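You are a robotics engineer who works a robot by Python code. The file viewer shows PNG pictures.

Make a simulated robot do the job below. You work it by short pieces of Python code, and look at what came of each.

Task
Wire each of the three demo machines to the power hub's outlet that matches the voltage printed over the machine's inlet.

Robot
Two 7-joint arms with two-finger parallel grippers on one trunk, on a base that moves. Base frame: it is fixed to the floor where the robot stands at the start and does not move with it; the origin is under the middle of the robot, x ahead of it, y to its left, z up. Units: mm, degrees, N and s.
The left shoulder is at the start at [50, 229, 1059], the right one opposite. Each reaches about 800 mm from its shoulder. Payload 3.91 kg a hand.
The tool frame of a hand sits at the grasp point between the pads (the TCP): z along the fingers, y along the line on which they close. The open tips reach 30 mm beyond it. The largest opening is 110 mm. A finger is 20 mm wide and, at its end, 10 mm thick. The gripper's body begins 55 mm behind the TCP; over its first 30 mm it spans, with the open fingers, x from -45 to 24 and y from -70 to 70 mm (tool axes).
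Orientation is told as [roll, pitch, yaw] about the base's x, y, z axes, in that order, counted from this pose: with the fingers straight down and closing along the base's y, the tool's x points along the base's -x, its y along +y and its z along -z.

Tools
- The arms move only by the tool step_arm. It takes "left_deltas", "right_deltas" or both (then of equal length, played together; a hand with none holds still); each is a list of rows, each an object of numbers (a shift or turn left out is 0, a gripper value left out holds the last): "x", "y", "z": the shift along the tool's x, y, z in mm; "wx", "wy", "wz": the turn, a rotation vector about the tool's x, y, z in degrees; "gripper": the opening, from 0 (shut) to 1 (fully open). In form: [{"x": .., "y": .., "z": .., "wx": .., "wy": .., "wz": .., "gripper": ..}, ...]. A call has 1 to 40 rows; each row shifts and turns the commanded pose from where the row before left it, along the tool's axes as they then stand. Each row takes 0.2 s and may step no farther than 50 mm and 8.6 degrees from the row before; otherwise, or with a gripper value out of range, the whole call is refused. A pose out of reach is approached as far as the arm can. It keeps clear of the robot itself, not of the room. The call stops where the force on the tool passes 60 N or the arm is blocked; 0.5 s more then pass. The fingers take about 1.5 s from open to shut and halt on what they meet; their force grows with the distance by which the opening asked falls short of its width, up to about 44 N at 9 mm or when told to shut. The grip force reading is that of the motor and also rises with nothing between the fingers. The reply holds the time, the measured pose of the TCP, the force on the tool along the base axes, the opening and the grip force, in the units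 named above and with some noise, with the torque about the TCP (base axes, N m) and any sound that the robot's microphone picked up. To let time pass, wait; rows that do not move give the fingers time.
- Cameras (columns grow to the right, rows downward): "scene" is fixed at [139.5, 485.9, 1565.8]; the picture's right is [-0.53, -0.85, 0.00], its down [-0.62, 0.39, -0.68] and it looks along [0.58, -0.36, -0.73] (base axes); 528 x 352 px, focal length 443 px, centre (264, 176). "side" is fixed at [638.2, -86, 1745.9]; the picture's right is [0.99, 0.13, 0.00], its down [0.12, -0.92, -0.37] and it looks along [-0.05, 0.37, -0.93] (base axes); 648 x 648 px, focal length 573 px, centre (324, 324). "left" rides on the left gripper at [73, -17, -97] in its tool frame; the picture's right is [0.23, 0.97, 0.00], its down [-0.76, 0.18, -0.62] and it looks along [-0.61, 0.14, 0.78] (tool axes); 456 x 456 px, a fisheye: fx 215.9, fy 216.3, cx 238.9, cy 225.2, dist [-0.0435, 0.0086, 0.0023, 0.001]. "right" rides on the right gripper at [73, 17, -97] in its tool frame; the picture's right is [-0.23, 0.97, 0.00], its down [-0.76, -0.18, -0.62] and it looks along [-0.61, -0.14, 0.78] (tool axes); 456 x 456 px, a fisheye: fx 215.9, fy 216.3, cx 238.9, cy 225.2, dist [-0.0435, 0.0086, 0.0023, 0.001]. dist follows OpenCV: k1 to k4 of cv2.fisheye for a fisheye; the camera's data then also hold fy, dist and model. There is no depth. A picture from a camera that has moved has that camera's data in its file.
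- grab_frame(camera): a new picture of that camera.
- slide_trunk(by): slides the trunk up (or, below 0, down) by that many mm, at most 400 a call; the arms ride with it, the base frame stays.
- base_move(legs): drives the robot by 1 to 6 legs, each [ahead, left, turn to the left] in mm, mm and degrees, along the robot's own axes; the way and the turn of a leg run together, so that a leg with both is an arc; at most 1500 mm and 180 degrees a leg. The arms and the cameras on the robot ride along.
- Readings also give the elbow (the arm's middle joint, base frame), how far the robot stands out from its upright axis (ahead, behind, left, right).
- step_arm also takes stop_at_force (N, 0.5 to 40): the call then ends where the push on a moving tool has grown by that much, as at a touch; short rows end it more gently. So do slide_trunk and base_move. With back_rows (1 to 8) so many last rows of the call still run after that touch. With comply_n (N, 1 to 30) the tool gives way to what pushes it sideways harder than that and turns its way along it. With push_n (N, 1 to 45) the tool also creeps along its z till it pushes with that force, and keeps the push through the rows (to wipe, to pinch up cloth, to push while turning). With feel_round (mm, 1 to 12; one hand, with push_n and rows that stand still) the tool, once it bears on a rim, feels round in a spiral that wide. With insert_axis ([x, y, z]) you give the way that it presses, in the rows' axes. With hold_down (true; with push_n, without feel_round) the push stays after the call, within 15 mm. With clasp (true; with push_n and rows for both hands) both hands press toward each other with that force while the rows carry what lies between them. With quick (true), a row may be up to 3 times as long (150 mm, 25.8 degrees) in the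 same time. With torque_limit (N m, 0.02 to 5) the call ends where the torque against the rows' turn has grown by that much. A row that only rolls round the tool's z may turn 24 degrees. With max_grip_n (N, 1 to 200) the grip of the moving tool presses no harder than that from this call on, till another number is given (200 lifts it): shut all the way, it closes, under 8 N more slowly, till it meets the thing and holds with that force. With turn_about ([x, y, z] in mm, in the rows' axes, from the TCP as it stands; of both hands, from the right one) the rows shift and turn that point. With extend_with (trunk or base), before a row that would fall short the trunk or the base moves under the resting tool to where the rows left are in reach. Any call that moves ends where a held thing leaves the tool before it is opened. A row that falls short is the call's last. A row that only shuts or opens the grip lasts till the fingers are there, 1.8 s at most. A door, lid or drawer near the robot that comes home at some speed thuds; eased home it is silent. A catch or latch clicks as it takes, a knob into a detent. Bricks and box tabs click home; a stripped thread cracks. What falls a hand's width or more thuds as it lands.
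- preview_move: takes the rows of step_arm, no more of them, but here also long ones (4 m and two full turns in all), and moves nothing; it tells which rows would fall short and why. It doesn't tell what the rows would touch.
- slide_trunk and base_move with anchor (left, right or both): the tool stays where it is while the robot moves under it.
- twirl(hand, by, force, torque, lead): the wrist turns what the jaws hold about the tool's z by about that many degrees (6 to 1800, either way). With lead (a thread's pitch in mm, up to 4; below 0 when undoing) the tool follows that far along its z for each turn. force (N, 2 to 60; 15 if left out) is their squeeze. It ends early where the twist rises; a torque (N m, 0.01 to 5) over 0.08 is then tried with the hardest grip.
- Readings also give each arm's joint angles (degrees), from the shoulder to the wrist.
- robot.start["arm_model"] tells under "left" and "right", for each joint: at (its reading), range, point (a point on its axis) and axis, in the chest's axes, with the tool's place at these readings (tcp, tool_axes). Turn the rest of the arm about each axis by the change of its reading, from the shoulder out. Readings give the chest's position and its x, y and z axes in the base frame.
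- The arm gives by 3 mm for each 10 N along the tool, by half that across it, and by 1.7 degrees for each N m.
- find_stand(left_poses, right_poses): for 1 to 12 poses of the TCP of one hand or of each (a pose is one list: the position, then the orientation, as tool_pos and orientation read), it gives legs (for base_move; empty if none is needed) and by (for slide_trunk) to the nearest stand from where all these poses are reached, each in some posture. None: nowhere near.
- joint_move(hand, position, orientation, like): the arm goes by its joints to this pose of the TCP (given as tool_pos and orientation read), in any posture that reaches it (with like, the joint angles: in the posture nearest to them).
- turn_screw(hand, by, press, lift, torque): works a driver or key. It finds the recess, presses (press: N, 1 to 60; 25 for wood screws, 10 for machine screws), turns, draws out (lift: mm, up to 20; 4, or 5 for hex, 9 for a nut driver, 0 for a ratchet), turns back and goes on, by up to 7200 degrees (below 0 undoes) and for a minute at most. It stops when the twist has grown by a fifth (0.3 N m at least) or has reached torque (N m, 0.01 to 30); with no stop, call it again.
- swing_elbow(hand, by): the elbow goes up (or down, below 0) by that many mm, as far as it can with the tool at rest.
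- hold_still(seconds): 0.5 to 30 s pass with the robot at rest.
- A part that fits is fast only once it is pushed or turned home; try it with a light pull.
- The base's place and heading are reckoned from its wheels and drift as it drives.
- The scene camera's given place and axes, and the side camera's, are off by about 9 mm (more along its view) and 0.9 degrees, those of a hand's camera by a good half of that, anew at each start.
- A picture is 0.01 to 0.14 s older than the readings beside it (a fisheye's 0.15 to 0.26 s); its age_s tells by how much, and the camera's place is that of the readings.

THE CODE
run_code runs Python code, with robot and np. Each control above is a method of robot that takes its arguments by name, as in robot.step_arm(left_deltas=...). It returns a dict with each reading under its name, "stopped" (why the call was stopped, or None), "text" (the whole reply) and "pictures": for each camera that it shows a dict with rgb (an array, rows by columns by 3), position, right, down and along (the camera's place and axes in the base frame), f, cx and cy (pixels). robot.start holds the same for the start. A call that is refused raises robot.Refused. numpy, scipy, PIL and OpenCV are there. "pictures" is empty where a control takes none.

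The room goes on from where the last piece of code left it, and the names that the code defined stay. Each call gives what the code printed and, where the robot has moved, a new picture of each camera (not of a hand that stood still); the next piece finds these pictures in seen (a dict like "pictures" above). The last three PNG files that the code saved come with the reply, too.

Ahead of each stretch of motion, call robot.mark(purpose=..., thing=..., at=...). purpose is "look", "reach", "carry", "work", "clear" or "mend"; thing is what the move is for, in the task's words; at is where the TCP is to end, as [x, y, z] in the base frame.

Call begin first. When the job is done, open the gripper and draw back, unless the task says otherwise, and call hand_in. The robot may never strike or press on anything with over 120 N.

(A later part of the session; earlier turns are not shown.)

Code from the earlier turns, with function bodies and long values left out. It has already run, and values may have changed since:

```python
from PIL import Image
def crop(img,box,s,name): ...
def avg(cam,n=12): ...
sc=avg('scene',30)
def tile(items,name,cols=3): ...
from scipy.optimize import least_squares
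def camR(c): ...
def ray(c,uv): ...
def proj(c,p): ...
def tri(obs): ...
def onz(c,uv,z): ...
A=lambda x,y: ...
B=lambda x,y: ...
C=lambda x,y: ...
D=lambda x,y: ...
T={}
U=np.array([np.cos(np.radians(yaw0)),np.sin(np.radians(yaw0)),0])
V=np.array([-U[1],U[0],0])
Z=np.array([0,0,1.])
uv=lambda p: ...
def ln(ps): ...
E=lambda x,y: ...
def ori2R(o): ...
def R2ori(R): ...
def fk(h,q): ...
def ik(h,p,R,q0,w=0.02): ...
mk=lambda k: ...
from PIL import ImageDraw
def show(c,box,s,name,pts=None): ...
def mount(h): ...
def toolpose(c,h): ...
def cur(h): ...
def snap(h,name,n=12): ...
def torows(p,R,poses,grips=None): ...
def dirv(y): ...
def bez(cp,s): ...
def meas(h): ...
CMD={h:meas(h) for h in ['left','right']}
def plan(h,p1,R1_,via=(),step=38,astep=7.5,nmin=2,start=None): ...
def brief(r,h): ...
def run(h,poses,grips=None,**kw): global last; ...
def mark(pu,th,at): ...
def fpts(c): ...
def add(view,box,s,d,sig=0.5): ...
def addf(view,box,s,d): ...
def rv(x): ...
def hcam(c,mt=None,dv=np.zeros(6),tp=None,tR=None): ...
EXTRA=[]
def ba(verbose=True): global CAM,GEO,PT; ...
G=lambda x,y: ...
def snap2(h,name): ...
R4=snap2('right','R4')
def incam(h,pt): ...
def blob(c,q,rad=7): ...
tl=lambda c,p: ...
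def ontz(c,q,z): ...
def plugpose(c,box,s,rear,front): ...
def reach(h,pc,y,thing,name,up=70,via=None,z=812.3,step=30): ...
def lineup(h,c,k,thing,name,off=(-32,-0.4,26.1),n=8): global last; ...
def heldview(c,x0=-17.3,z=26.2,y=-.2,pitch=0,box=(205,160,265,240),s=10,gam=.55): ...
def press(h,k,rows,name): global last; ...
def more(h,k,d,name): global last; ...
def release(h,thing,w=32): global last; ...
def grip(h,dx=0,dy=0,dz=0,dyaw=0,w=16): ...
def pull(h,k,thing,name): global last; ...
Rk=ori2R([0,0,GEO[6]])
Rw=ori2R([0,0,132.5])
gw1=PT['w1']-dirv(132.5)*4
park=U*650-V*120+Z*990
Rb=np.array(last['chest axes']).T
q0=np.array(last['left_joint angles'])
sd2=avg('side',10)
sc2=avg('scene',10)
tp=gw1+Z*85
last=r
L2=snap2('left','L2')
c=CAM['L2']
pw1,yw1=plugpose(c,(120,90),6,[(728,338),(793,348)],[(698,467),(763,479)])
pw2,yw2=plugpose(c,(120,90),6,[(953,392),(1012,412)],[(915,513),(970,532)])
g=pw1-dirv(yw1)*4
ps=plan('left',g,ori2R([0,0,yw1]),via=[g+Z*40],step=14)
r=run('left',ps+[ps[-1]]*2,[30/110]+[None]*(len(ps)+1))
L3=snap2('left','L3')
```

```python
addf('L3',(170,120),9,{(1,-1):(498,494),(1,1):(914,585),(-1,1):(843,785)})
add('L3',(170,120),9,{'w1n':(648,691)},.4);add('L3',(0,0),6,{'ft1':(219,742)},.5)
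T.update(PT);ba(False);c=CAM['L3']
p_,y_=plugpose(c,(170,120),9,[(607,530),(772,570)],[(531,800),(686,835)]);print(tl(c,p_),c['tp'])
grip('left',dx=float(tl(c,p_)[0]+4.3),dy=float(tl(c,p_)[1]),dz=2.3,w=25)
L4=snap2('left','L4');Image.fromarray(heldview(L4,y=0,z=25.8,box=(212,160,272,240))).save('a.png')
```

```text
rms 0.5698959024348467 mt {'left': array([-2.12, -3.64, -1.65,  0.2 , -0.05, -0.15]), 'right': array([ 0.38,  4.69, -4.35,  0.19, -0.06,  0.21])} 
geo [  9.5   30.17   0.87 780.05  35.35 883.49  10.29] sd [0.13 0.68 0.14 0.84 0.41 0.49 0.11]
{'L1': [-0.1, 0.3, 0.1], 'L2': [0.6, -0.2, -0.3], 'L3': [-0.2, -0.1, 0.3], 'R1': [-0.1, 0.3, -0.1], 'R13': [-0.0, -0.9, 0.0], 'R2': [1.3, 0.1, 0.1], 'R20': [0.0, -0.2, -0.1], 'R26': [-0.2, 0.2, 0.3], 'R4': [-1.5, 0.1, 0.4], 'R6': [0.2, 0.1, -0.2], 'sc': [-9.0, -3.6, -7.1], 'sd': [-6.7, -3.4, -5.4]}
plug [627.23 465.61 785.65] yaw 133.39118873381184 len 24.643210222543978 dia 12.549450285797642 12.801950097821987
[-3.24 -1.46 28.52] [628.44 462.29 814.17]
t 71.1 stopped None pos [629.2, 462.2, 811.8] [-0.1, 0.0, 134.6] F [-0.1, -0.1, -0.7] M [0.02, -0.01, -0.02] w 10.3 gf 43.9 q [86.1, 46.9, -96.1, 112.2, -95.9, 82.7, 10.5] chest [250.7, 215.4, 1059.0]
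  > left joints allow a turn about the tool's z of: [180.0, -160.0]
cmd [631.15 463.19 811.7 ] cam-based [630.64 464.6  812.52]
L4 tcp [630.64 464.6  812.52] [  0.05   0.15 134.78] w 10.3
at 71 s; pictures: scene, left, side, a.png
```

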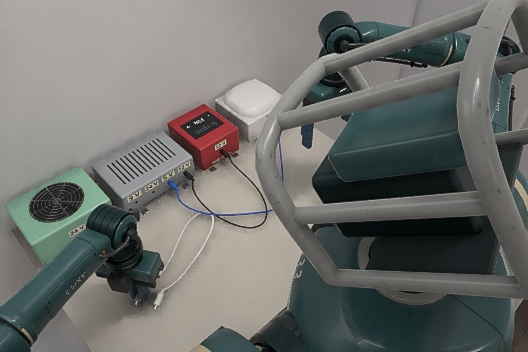

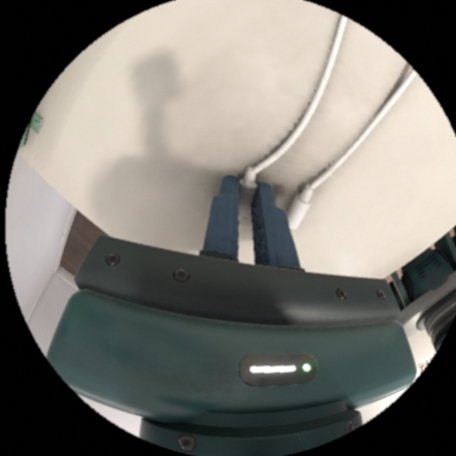

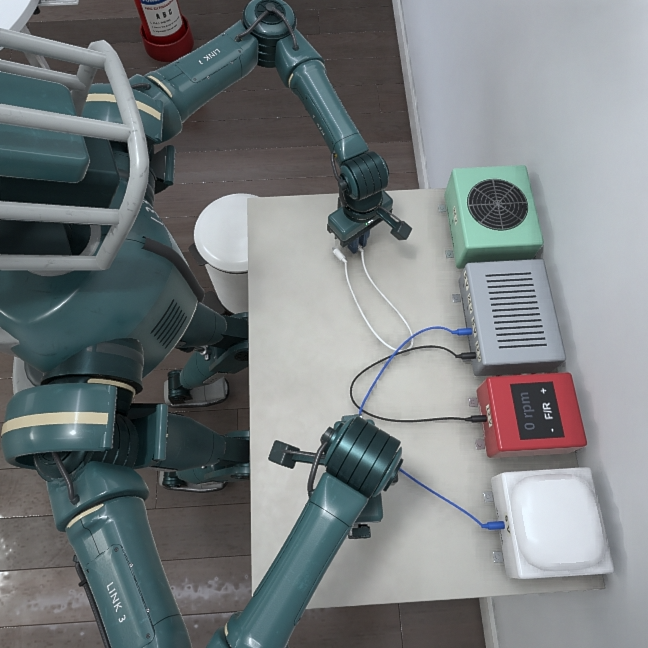

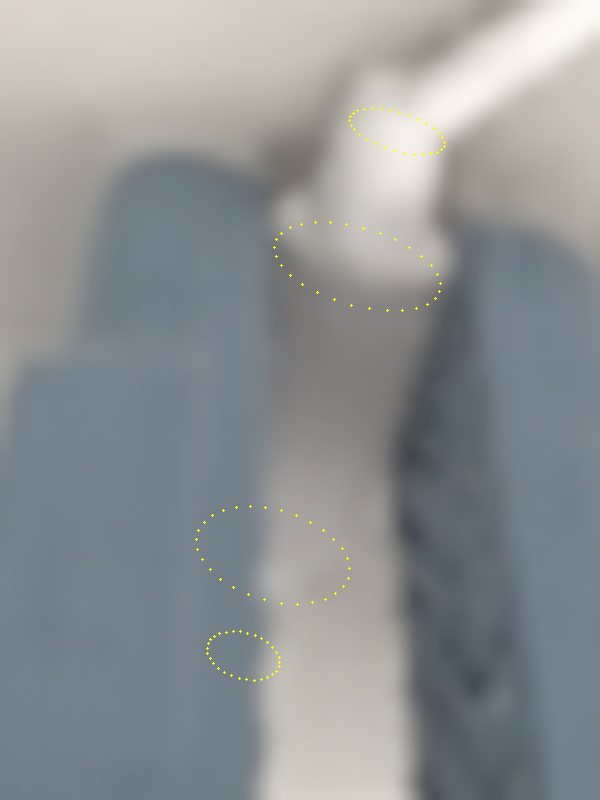

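```python
zg=L4['tp'][2]+.2-785.65;print('zg',zg)
Rk=ori2R([0,0,GEO[6]]);tp=PT['h24']-Rk@np.array([-47,-30.5,zg+6])
mark('carry','white cable plug to the hub 24 V outlet',PT['h24']-Rk@np.array([-16,0,zg]))
ps=plan('left',tp,Rk,via=[CMD['left'][0]+Z*110+U*15,tp+Z*60+V*85-U*10],step=28,astep=8.2);print(len(ps))
print(robot.preview_move(left_deltas=torows(*CMD['left'],ps))['text'])
r=run('left',ps+[ps[-1]]*3)
L5=snap2('left','L5');show(L5,(40,130,400,280),4,'a.png',PT);Image.fromarray(np.hstack([heldview(x,y=0,z=26.4,x0=-15.7,box=(212,160,272,240)) for x in (L4,L5)])).save('b.png')
```

```text
zg 26.557319112960954
20
every row is in reach
t 75.8 stopped None pos [783.8, 364.4, 847.0] [0.2, 0.1, 10.5] F [-0.4, 0.4, 0.1] M [0.01, 0.0, 0.01] w 10.3 gf 44.3 q [88.1, 13.8, -91.9, 67.2, -90.8, 87.4, -126.0] chest [252.1, 214.9, 1063.1]
  > left_mean force: [0.32, -0.02, -0.16]
  > right_mean force: [-0.08, 0.11, -0.06]
  > left joints allow a turn about the tool's z of: [40.0, -290.0]
cmd [783.91 365.36 847.95] cam-based [784.58 365.09 848.97]
L5 tcp [784.58 365.09 848.97] [ 0.16  0.14 10.53] w 10.3
at 76 s; pictures: scene, left, side, a.png, b.png
```

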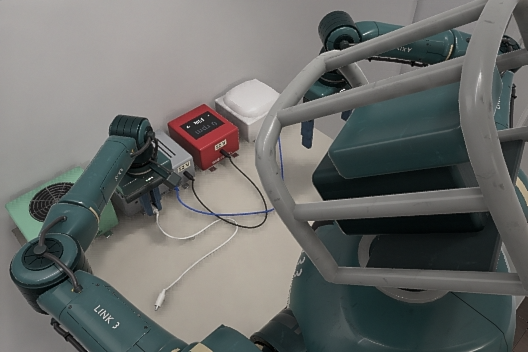

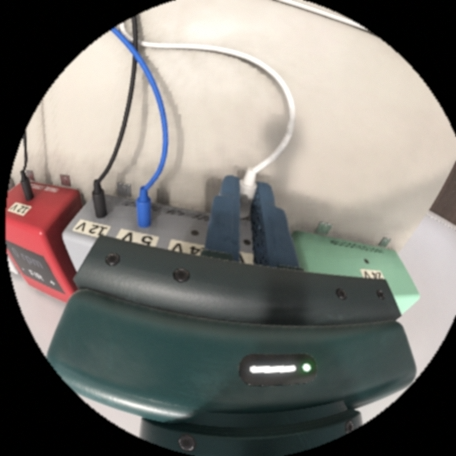

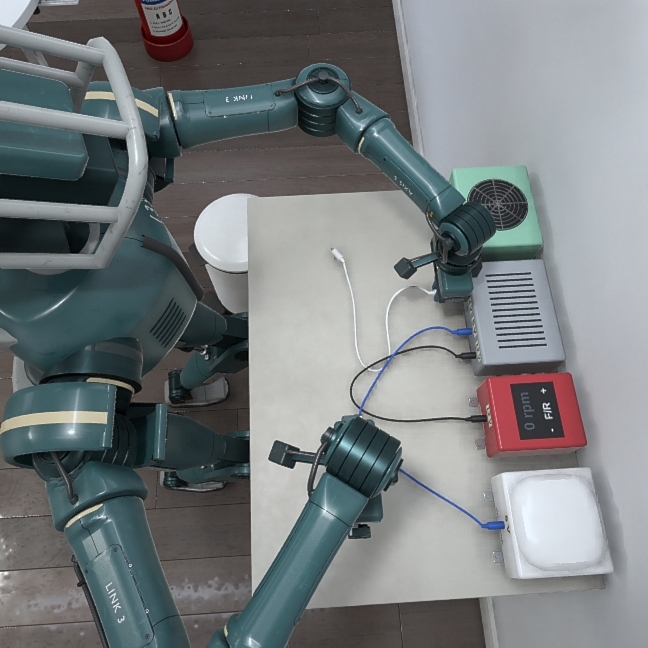

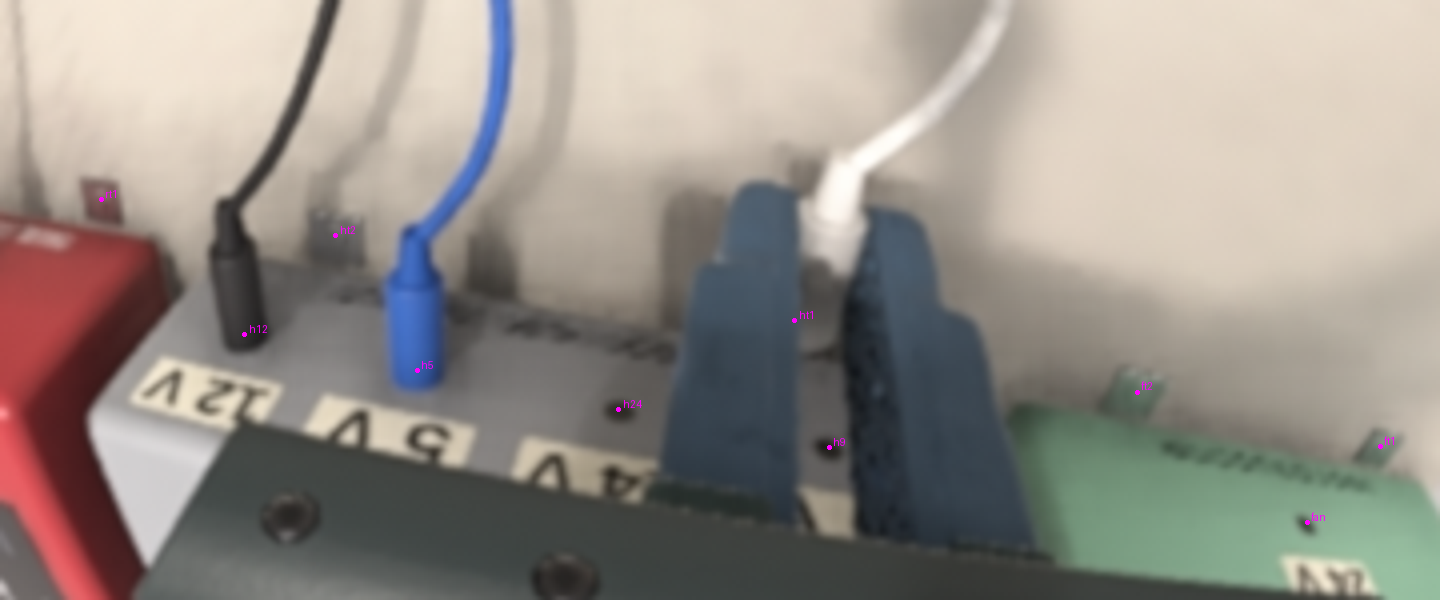

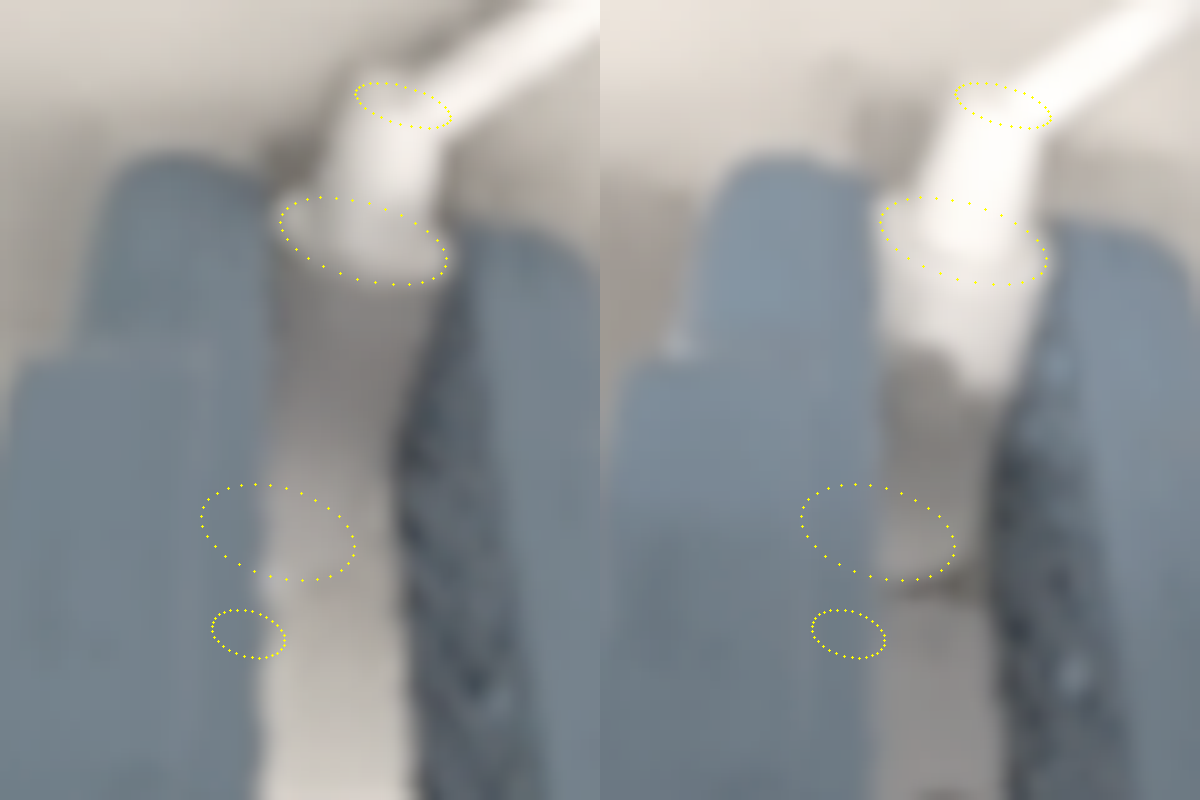

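```python
add('L5',(0,0),1,{k:blob(L5,proj(L5,PT[k]),6.5) for k in ['h24','fan']},.2)
add('L5',(40,130),4,{'h9':(829,447)},.3);add('L5',(40,130),4,{'rt1':(102,201),'ht2':(336,237),'ft2':(1135,393),'ft1':(1379,447)},.5)
T.update(PT);ba(False);print(tl(CAM['L5'],PT['h24']))
L6=lineup('left',CAM['L5'],'h24','white cable plug into the hub 24 V outlet','L6',off=(-30.5,-.1,26.5))
```

```text
rms 0.5679271190309092 mt {'left': array([-1.98, -3.72, -1.82,  0.19, -0.05, -0.16]), 'right': array([ 0.44,  4.76, -4.34,  0.2 , -0.08,  0.23])} 
geo [  9.52  30.18   0.9  780.02  35.35 883.56  10.26] sd [0.13 0.68 0.14 0.83 0.37 0.48 0.1 ]
{'L1': [-0.1, 0.4, 0.1], 'L2': [0.7, -0.2, -0.3], 'L3': [-0.2, -0.1, 0.2], 'L5': [-0.2, -0.1, 0.0], 'R1': [-0.1, 0.4, -0.2], 'R13': [0.0, -0.8, 0.0], 'R2': [1.3, 0.1, 0.1], 'R20': [0.1, -0.2, -0.1], 'R26': [-0.2, 0.3, 0.3], 'R4': [-1.4, 0.1, 0.4], 'R6': [0.2, 0.1, -0.2], 'sc': [-9.1, -3.5, -7.2], 'sd': [-7.0, -3.3, -5.3]}
[-47.31 -30.07  32.51]
t 77.5 stopped None pos [805.5, 339.4, 841.0] [-0.2, -0.3, 10.1] F [-0.3, 0.4, 0.2] M [-0.01, 0.01, 0.02] w 10.3 gf 44.2 q [87.4, 6.6, -91.9, 57.0, -91.0, 86.6, -129.5] chest [252.1, 215.0, 1063.1]
  > left joints allow a turn about the tool's z of: [40.0, -300.0]
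cmd [805.75 338.53 841.84] cam-based [805.66 339.07 842.41]
t 79.5 stopped stopped in row 8 (left hand): the force on the tool changed by as much as was asked; the commanded pose now lies on the row's line, as far along as the tool got pos [816.8, 341.7, 841.3] [-0.1, 0.0, 10.1] F [0.9, -0.3, -0.2] M [0.0, -0.02, 0.01] w 10.3 gf 44.1 q [87.3, 4.4, -91.8, 51.6, -90.7, 86.8, -132.6] chest [252.2, 214.9, 1063.1]
  > left joints allow a turn about the tool's z of: [40.0, -300.0]
  > stopped in row 8 (left hand): the force on the tool changed by as much as was asked; the commanded pose now lies on the row's line, as far along as the tool got
L6 tcp [816.68 341.73 841.08] [-0.08  0.24 10.18] w 10.3
h24 in tool [-19.18  -1.2   25.81]
at 80 s; pictures: scene, left, side, a.png
```

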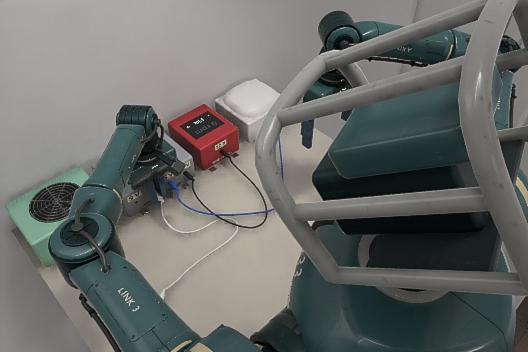

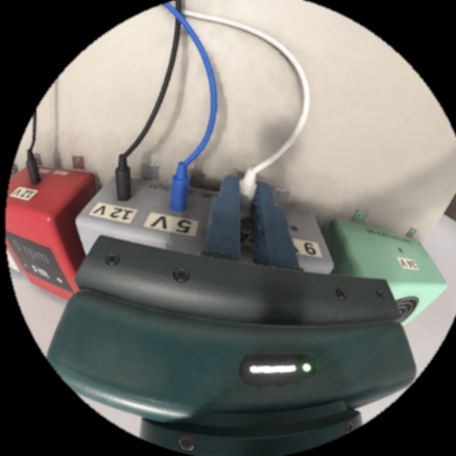

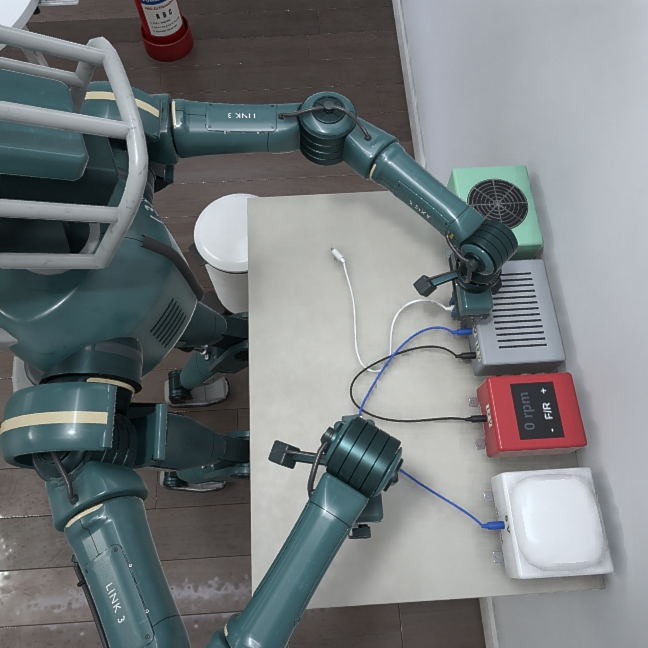

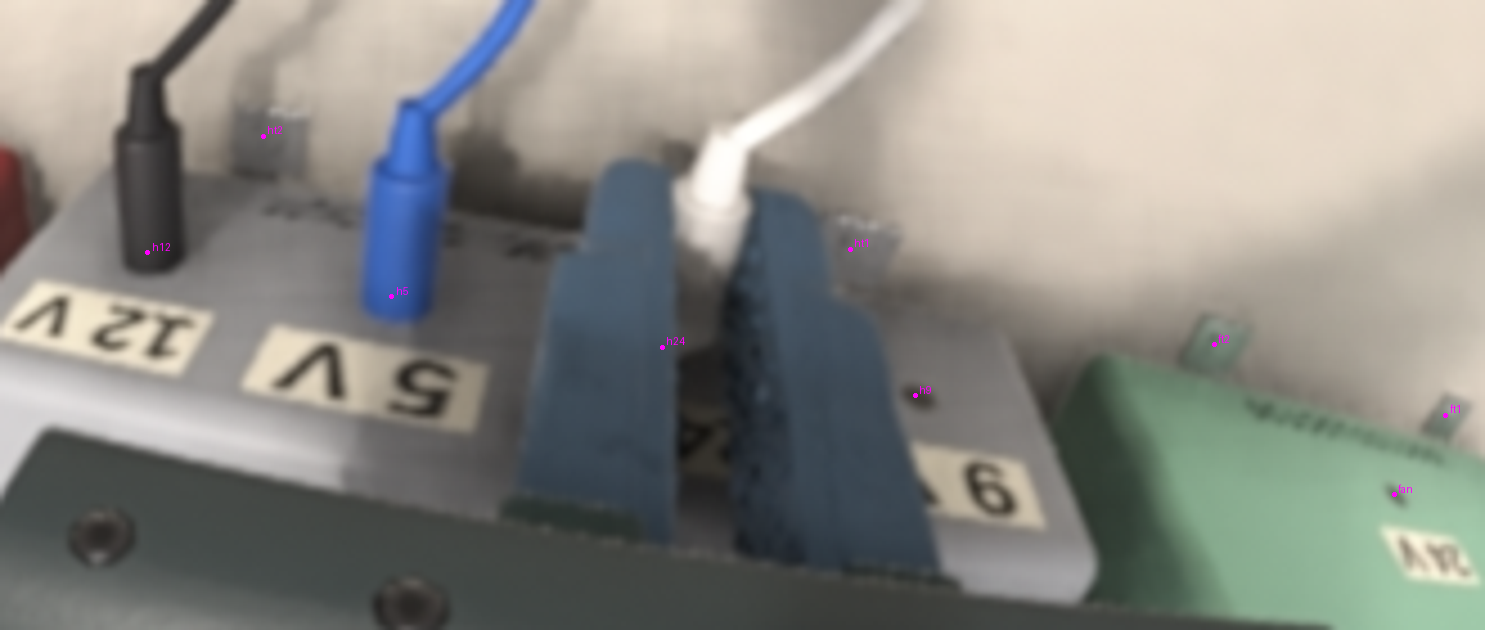

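```python
c,ok=press('left','h24',[{'x':-1.05}]*9,'L7')
if ok: L8=pull('left','h24','light pull on the white plug in the hub','L8')
sd3=avg('side',10);tile([(x['rgb'],(322,238,358,274),14) for x in (sd2,sd3)],'b.png',2)
```

```text
t 81.5 stopped None pos [820.1, 341.8, 840.9] [0.0, 0.9, 10.0] F [-6.8, -1.2, -1.9] M [-0.02, 0.25, -0.01] w 10.3 gf 43.8 q [87.2, 2.7, -91.6, 47.6, -90.2, 87.5, -135.2] chest [251.7, 214.8, 1063.1]
  > left joints allow a turn about the tool's z of: [30.0, -300.0]
  > heard: snap
L7 tcp [821.51 342.05 841.88] [0.02 1.13 9.86] w 10.3
h24 in tool [-15.55  -0.67  25.78]
t 82.4 stopped None pos [819.9, 341.7, 840.7] [-0.2, 0.2, 10.1] F [-0.6, -1.4, -0.4] M [-0.03, 0.0, -0.08] w 10.3 gf 43.5 q [87.3, 3.3, -91.7, 49.1, -90.6, 86.9, -134.1] chest [252.2, 214.9, 1063.1]
  > left_mean force: [-0.57, -0.52, -0.43]
  > right_mean force: [0.06, 0.24, -0.09]
  > left joints allow a turn about the tool's z of: [30.0, -300.0]
L8 tcp [820.76 341.84 842.04] [-0.08  0.27 10.12] w 10.3
h24 in tool [-15.69  -0.59  25.97] F tool [ 0.84 -1.27  0.4 ]
at 82 s; pictures: scene, left, side, a.png, b.png
```

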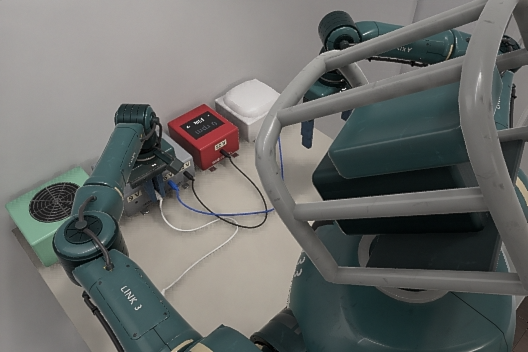

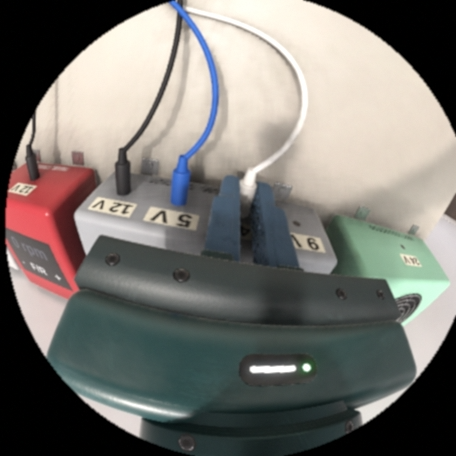

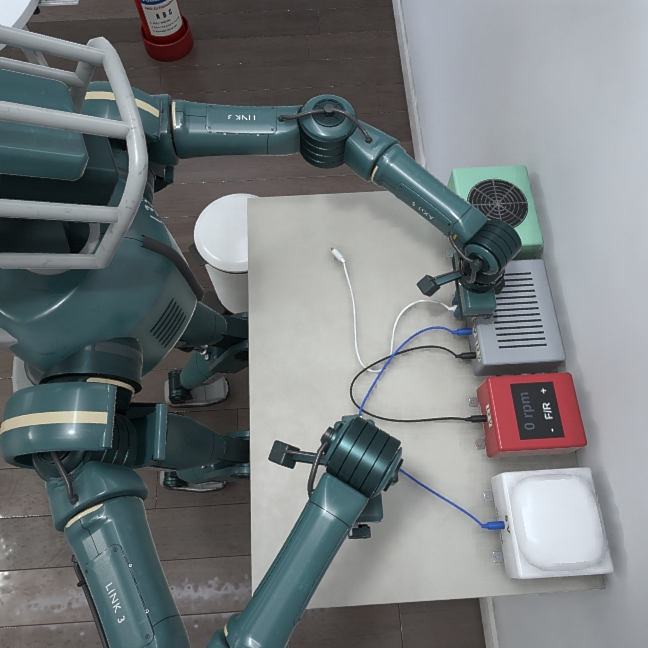

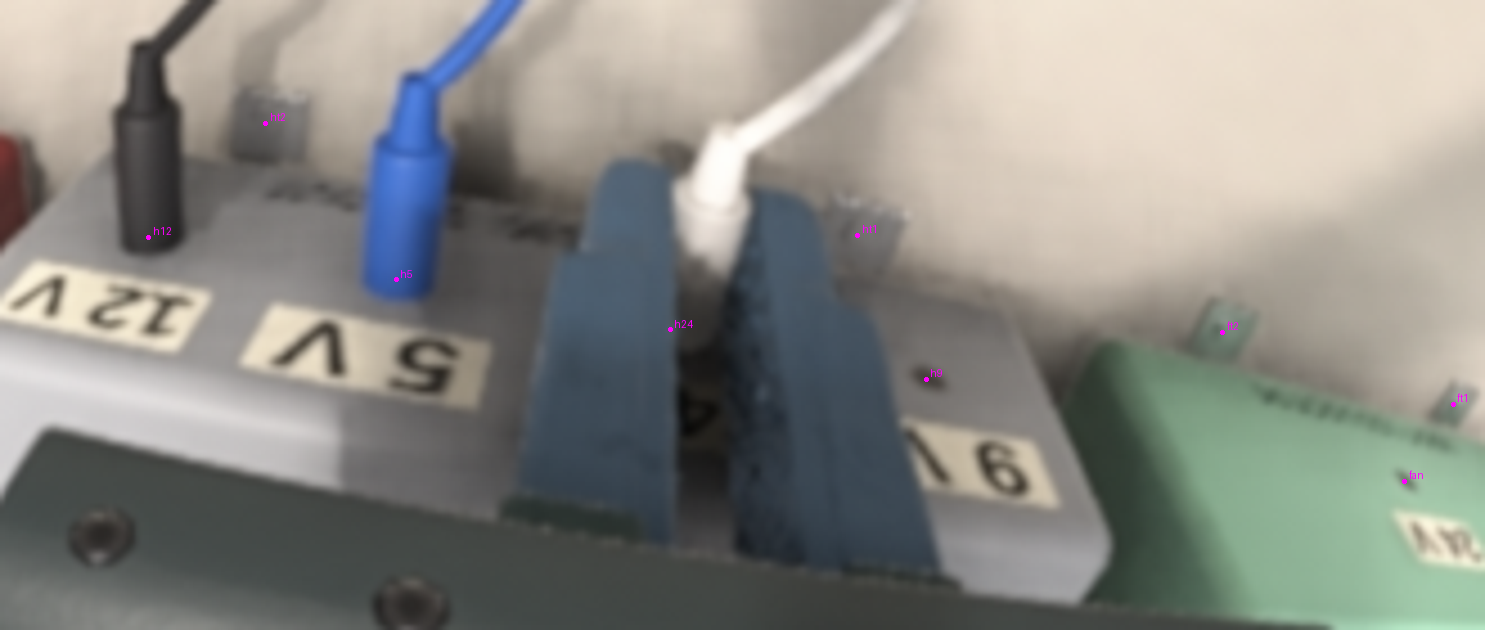

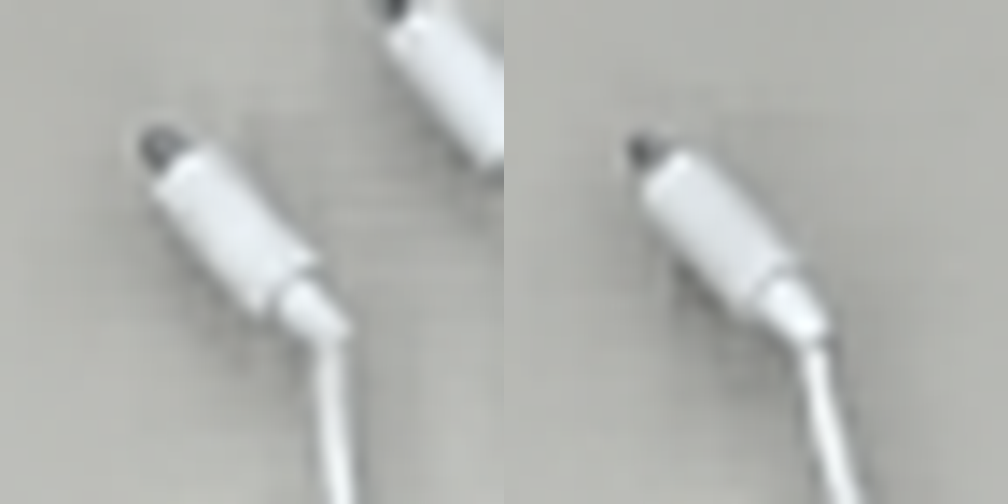

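```python
L9=more('left','h24',1.6,'L9')
f=np.array(last['left_mean force'])@dirv(GEO[6]);print('pull',f)
if f>1.8 and tl(L9,PT['h24'])[0]>-17.2:
    q0=np.array([322+237/14,238+232/14]);pw2n=pw2+onz(CAM['sd'],q0+[-19/14,1/14],785.6)-onz(CAM['sd'],q0,785.6)+(p_-pw1);print(pw2n)
    release('left','white cable plug in the hub',28)
    c=snap2('left','L10');show(c,(100,130,330,270),5,'b.png')
    L11=reach('left',pw2n,133.5,'other plug of the white cable','L11',up=85,via=[CMD['left'][0]+Z*60-U*10],z=812.2)
    show(L11,(170,120,330,250),9,'a.png',{'c':pw2n})
```

```text
t 83.1 stopped None pos [819.8, 341.7, 840.6] [-0.1, 0.1, 10.1] F [4.1, -0.1, -3.2] M [-0.01, -0.05, -0.04] w 10.3 gf 44.6 q [87.3, 3.6, -91.7, 49.7, -90.7, 86.7, -133.8] chest [252.6, 214.9, 1063.1]
  > left_mean force: [3.8, -0.78, -2.12]
  > right_mean force: [0.13, 0.37, 0.21]
  > left joints allow a turn about the tool's z of: [30.0, -300.0]
L9 tcp [821.12 342.57 842.43] [-0.09  0.11 10.11] w 10.3
h24 in tool [-15.44  -0.94  26.15]
pull 3.600413166615808
[595.33 438.62 785.65]
t 83.6 stopped None pos [819.7, 342.2, 842.2] [-0.2, 0.1, 10.0] F [0.1, -0.1, 0.3] M [0.0, 0.03, -0.02] w 28.5 gf 0.0 q [87.4, 3.8, -91.7, 50.1, -90.7, 86.8, -133.7] chest [251.9, 215.0, 1063.2]
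  > left joints allow a turn about the tool's z of: [30.0, -300.0]
L10 tcp [820.68 342.69 843.39] [-0.17  0.05 10.06] w 28.5
t 88.5 stopped None pos [597.0, 434.5, 809.8] [-0.1, 0.1, 133.7] F [-0.5, -0.7, 0.2] M [0.01, 0.03, -0.05] w 28.5 gf 0.0 q [83.6, 45.7, -95.0, 119.5, -98.8, 83.9, 18.1] chest [252.1, 214.9, 1063.0]
  > left joints allow a turn about the tool's z of: [190.0, -150.0]
cmd [598.08 435.72 812.2 ] cam-based [597.59 434.65 810.9 ]
L11 tcp [597.59 434.65 810.9 ] [ -0.16   0.12 133.72] w 28.5
at 89 s; pictures: scene, left, side, b.png, a.png
```

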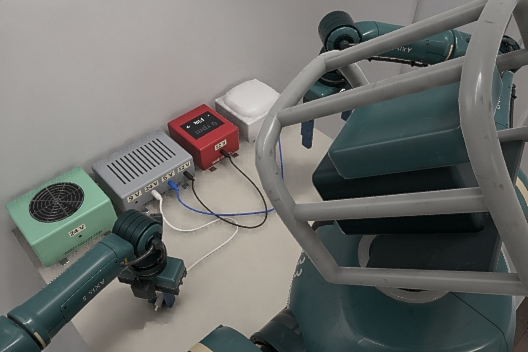

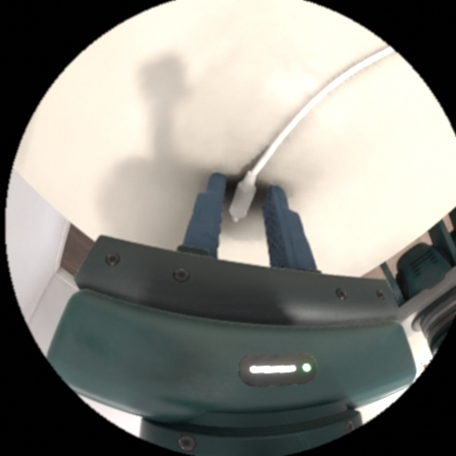

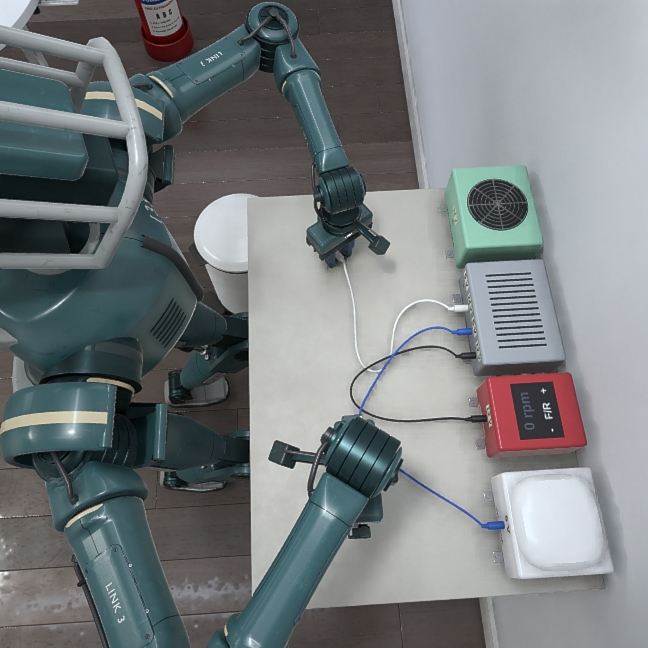

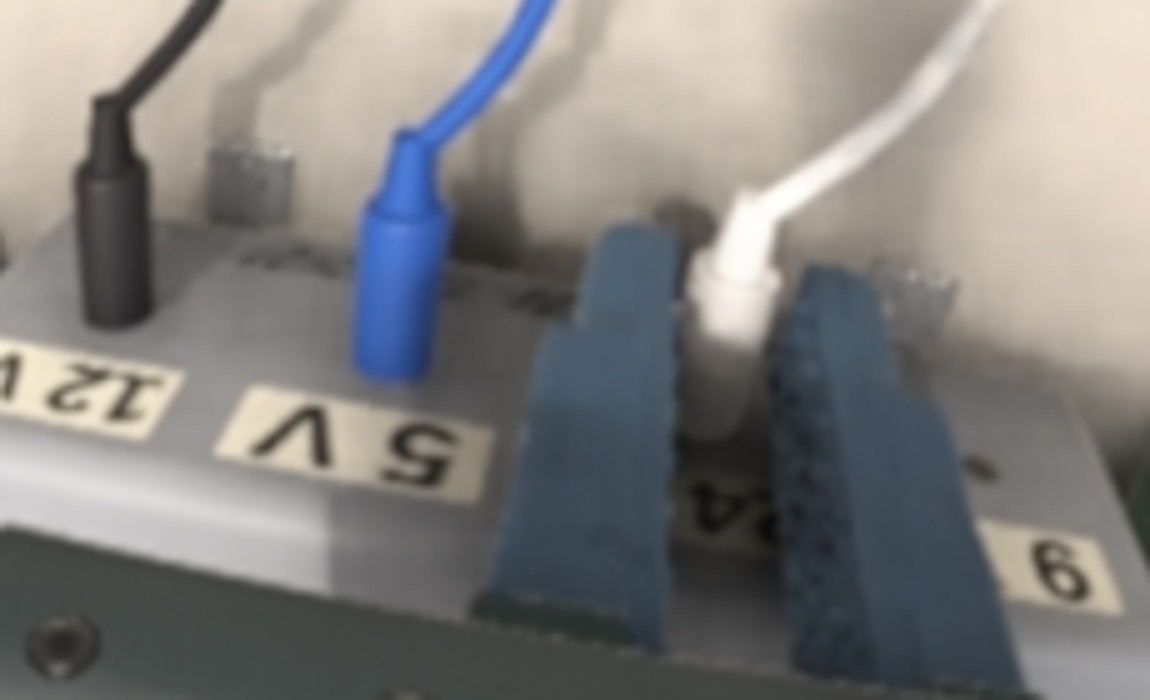

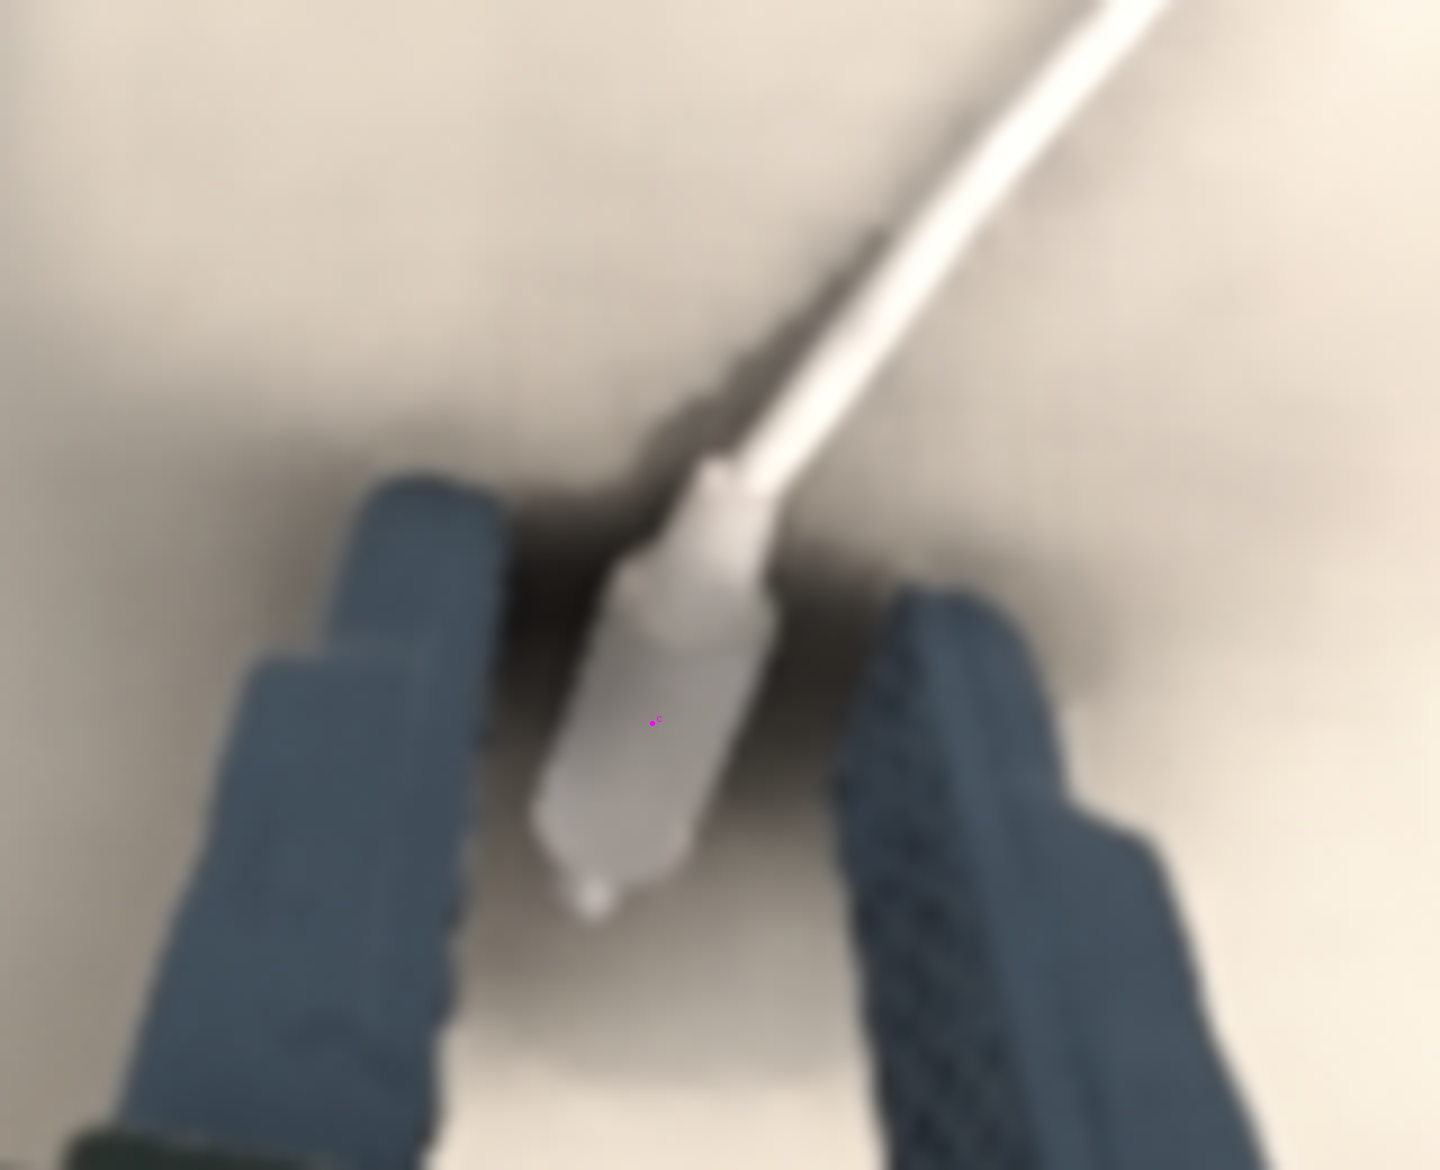

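```python
def plugaxis(yaw,pitch):  # tool frame; unit vector from the front toward the tail, pitch>0: tail raised
    return np.array([np.cos(np.radians(pitch))*np.cos(np.radians(yaw)),np.cos(np.radians(pitch))*np.sin(np.radians(yaw)),-np.sin(np.radians(pitch))])
def overlay(c,front,yaw,pitch,box=(215,160,270,230),s=12,gam=1.):
    im=Image.fromarray((255*(c['rgb']/255.)**gam).astype(np.uint8)).crop(box);im=im.resize((im.width*s,im.height*s),Image.BICUBIC);dr=ImageDraw.Draw(im)
    a=plugaxis(yaw,pitch);e1=np.cross([0,0,1.],a);e1/=np.linalg.norm(e1);e2=np.cross(a,e1)
    for dx,rad in [(-9,2.3),(0,5.6),(24,5.6),(34,2.9)]:
        for t in np.radians(np.arange(0,360,10)):
            q=(incam(c['hand'],np.array(front)+a*dx+rad*(np.cos(t)*e1+np.sin(t)*e2))-box[:2])*s;dr.ellipse([q[0]-1,q[1]-1,q[0]+1,q[1]+1],fill=(255,0,0))
    return np.array(im)
def fitplug(c,pts,zt):
    def f(x):
        a=plugaxis(x[2],x[3]);fr=np.array([x[0],x[1],zt]);return np.concatenate([incam(c['hand'],fr+a*d)-np.array(G(*q)) for d,q in pts])
    s=least_squares(f,[-16,0,0,0]);print(s.x,s.fun);return [s.x[0],s.x[1],zt],s.x[2],s.x[3]
m=lambda a,b:((a[0]+b[0])/2,(a[1]+b[1])/2)
f0=fitplug(R4,[(-9,(643,925)),(0,m((566,872),(698,842))),(24,m((484,608),(628,565))),(34,(526,478))],26.2)
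f1=fitplug(L3,[(-9,(580,895)),(0,m((531,800),(686,835))),(24,m((607,530),(772,570))),(34,(724,442))],28.5)
f2=fitplug(L11,[(-9,(588,903)),(0,m((531,818),(684,860))),(24,m((615,570),(778,615))),(34,(740,480))],25.3)
Image.fromarray(np.hstack([overlay(R4,*f0,box=(208,160,263,230)),overlay(L3,*f1),overlay(L11,*f2)])).save('a.png')
sc3=avg('scene',15);tile([(x['rgb'],(140,280,176,316),16) for x in (sc,sc2,sc3)],'b.png')
```

```text
[-16.14   0.56   1.18   0.78] [ 0.54  0.71 -0.73 -1.13  0.18  0.73  0.   -0.31]
[-15.1   -1.87   1.06   1.61] [ 0.11  0.31 -0.1  -0.56 -0.18  0.72  0.16 -0.47]
[-14.61  -1.61   1.56   8.45] [-0.41  0.6   0.49 -0.85  0.1   0.17 -0.17  0.06]
at 89 s; pictures: a.png, b.png
```

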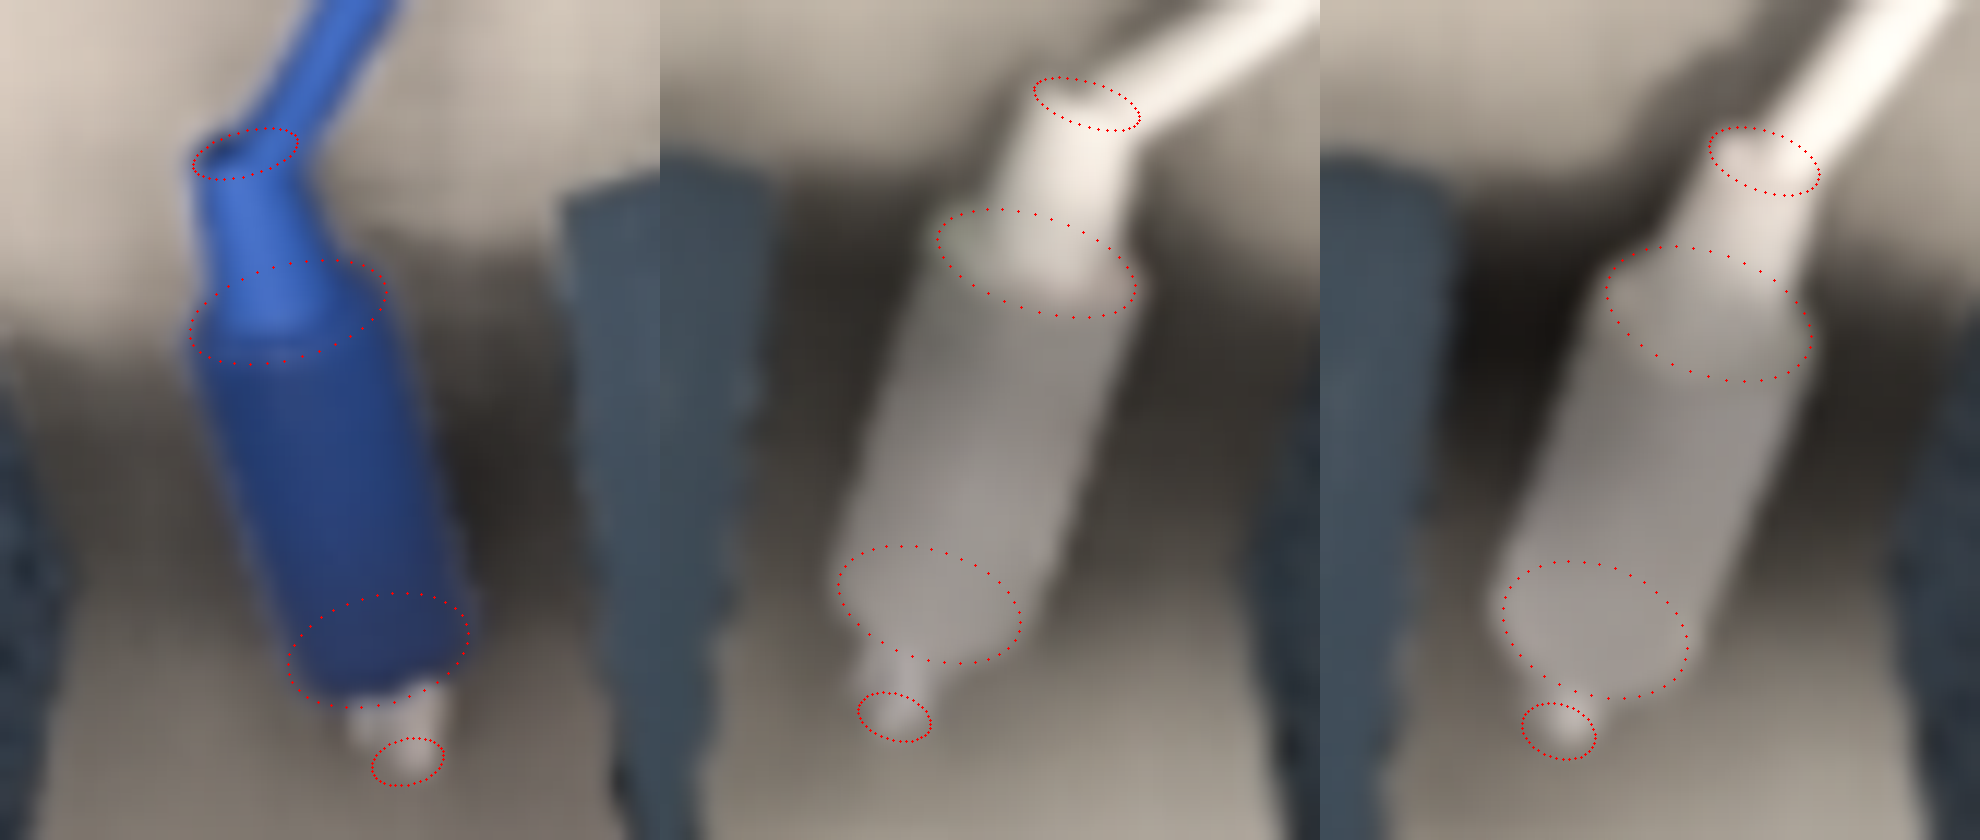

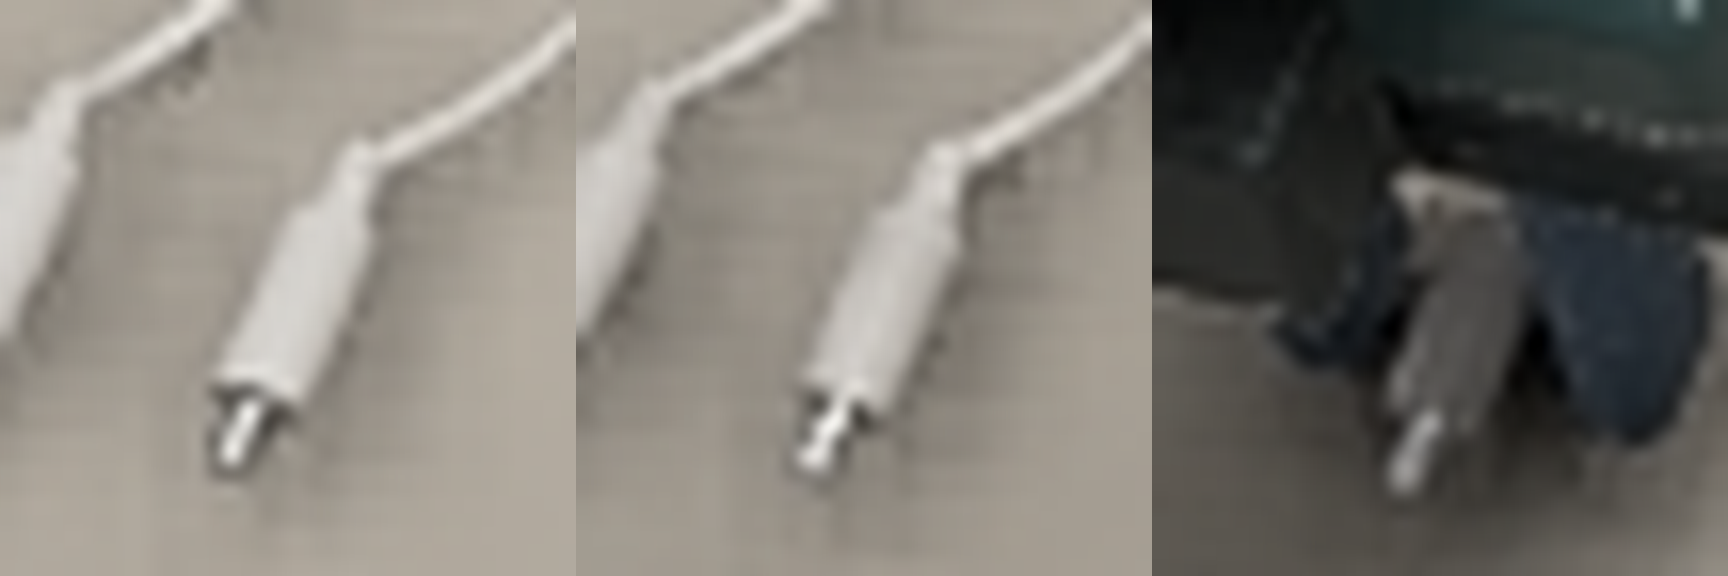

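```python
p,R=CMD['left'];p1=p+R@np.array([1.2,-1.4,0.]);r=run('left',[(p1,R)]*3,[24/110,0,0])
L12=snap2('left','L12')
Image.fromarray(np.hstack([overlay(L5,[-15.5,-.3,26.5],0,0,gam=.8),overlay(L12,[-15.8,-.3,25.3],0,7.5,gam=.8),np.array(Image.fromarray(L12['rgb']).crop((215,160,270,230)).resize((660,840),Image.BICUBIC))])).save('a.png')
```

```text
t 89.4 stopped None pos [599.1, 433.9, 811.3] [-0.1, 0.1, 133.6] F [-0.3, -1.2, 0.4] M [0.01, -0.04, -0.01] w 10.4 gf 44.4 q [83.6, 45.6, -95.0, 119.0, -98.8, 83.9, 17.7] chest [252.1, 214.9, 1063.0]
  > left_mean force: [0.0, -0.13, 0.21]
  > right_mean force: [-0.34, -0.22, 0.11]
  > left joints allow a turn about the tool's z of: [190.0, -150.0]
cmd [599.92 435.82 812.2 ] cam-based [599.4  433.95 811.53]
L12 tcp [599.4  433.95 811.53] [ -0.08   0.04 133.72] w 10.4
at 89 s; pictures: scene, left, side, a.png
```

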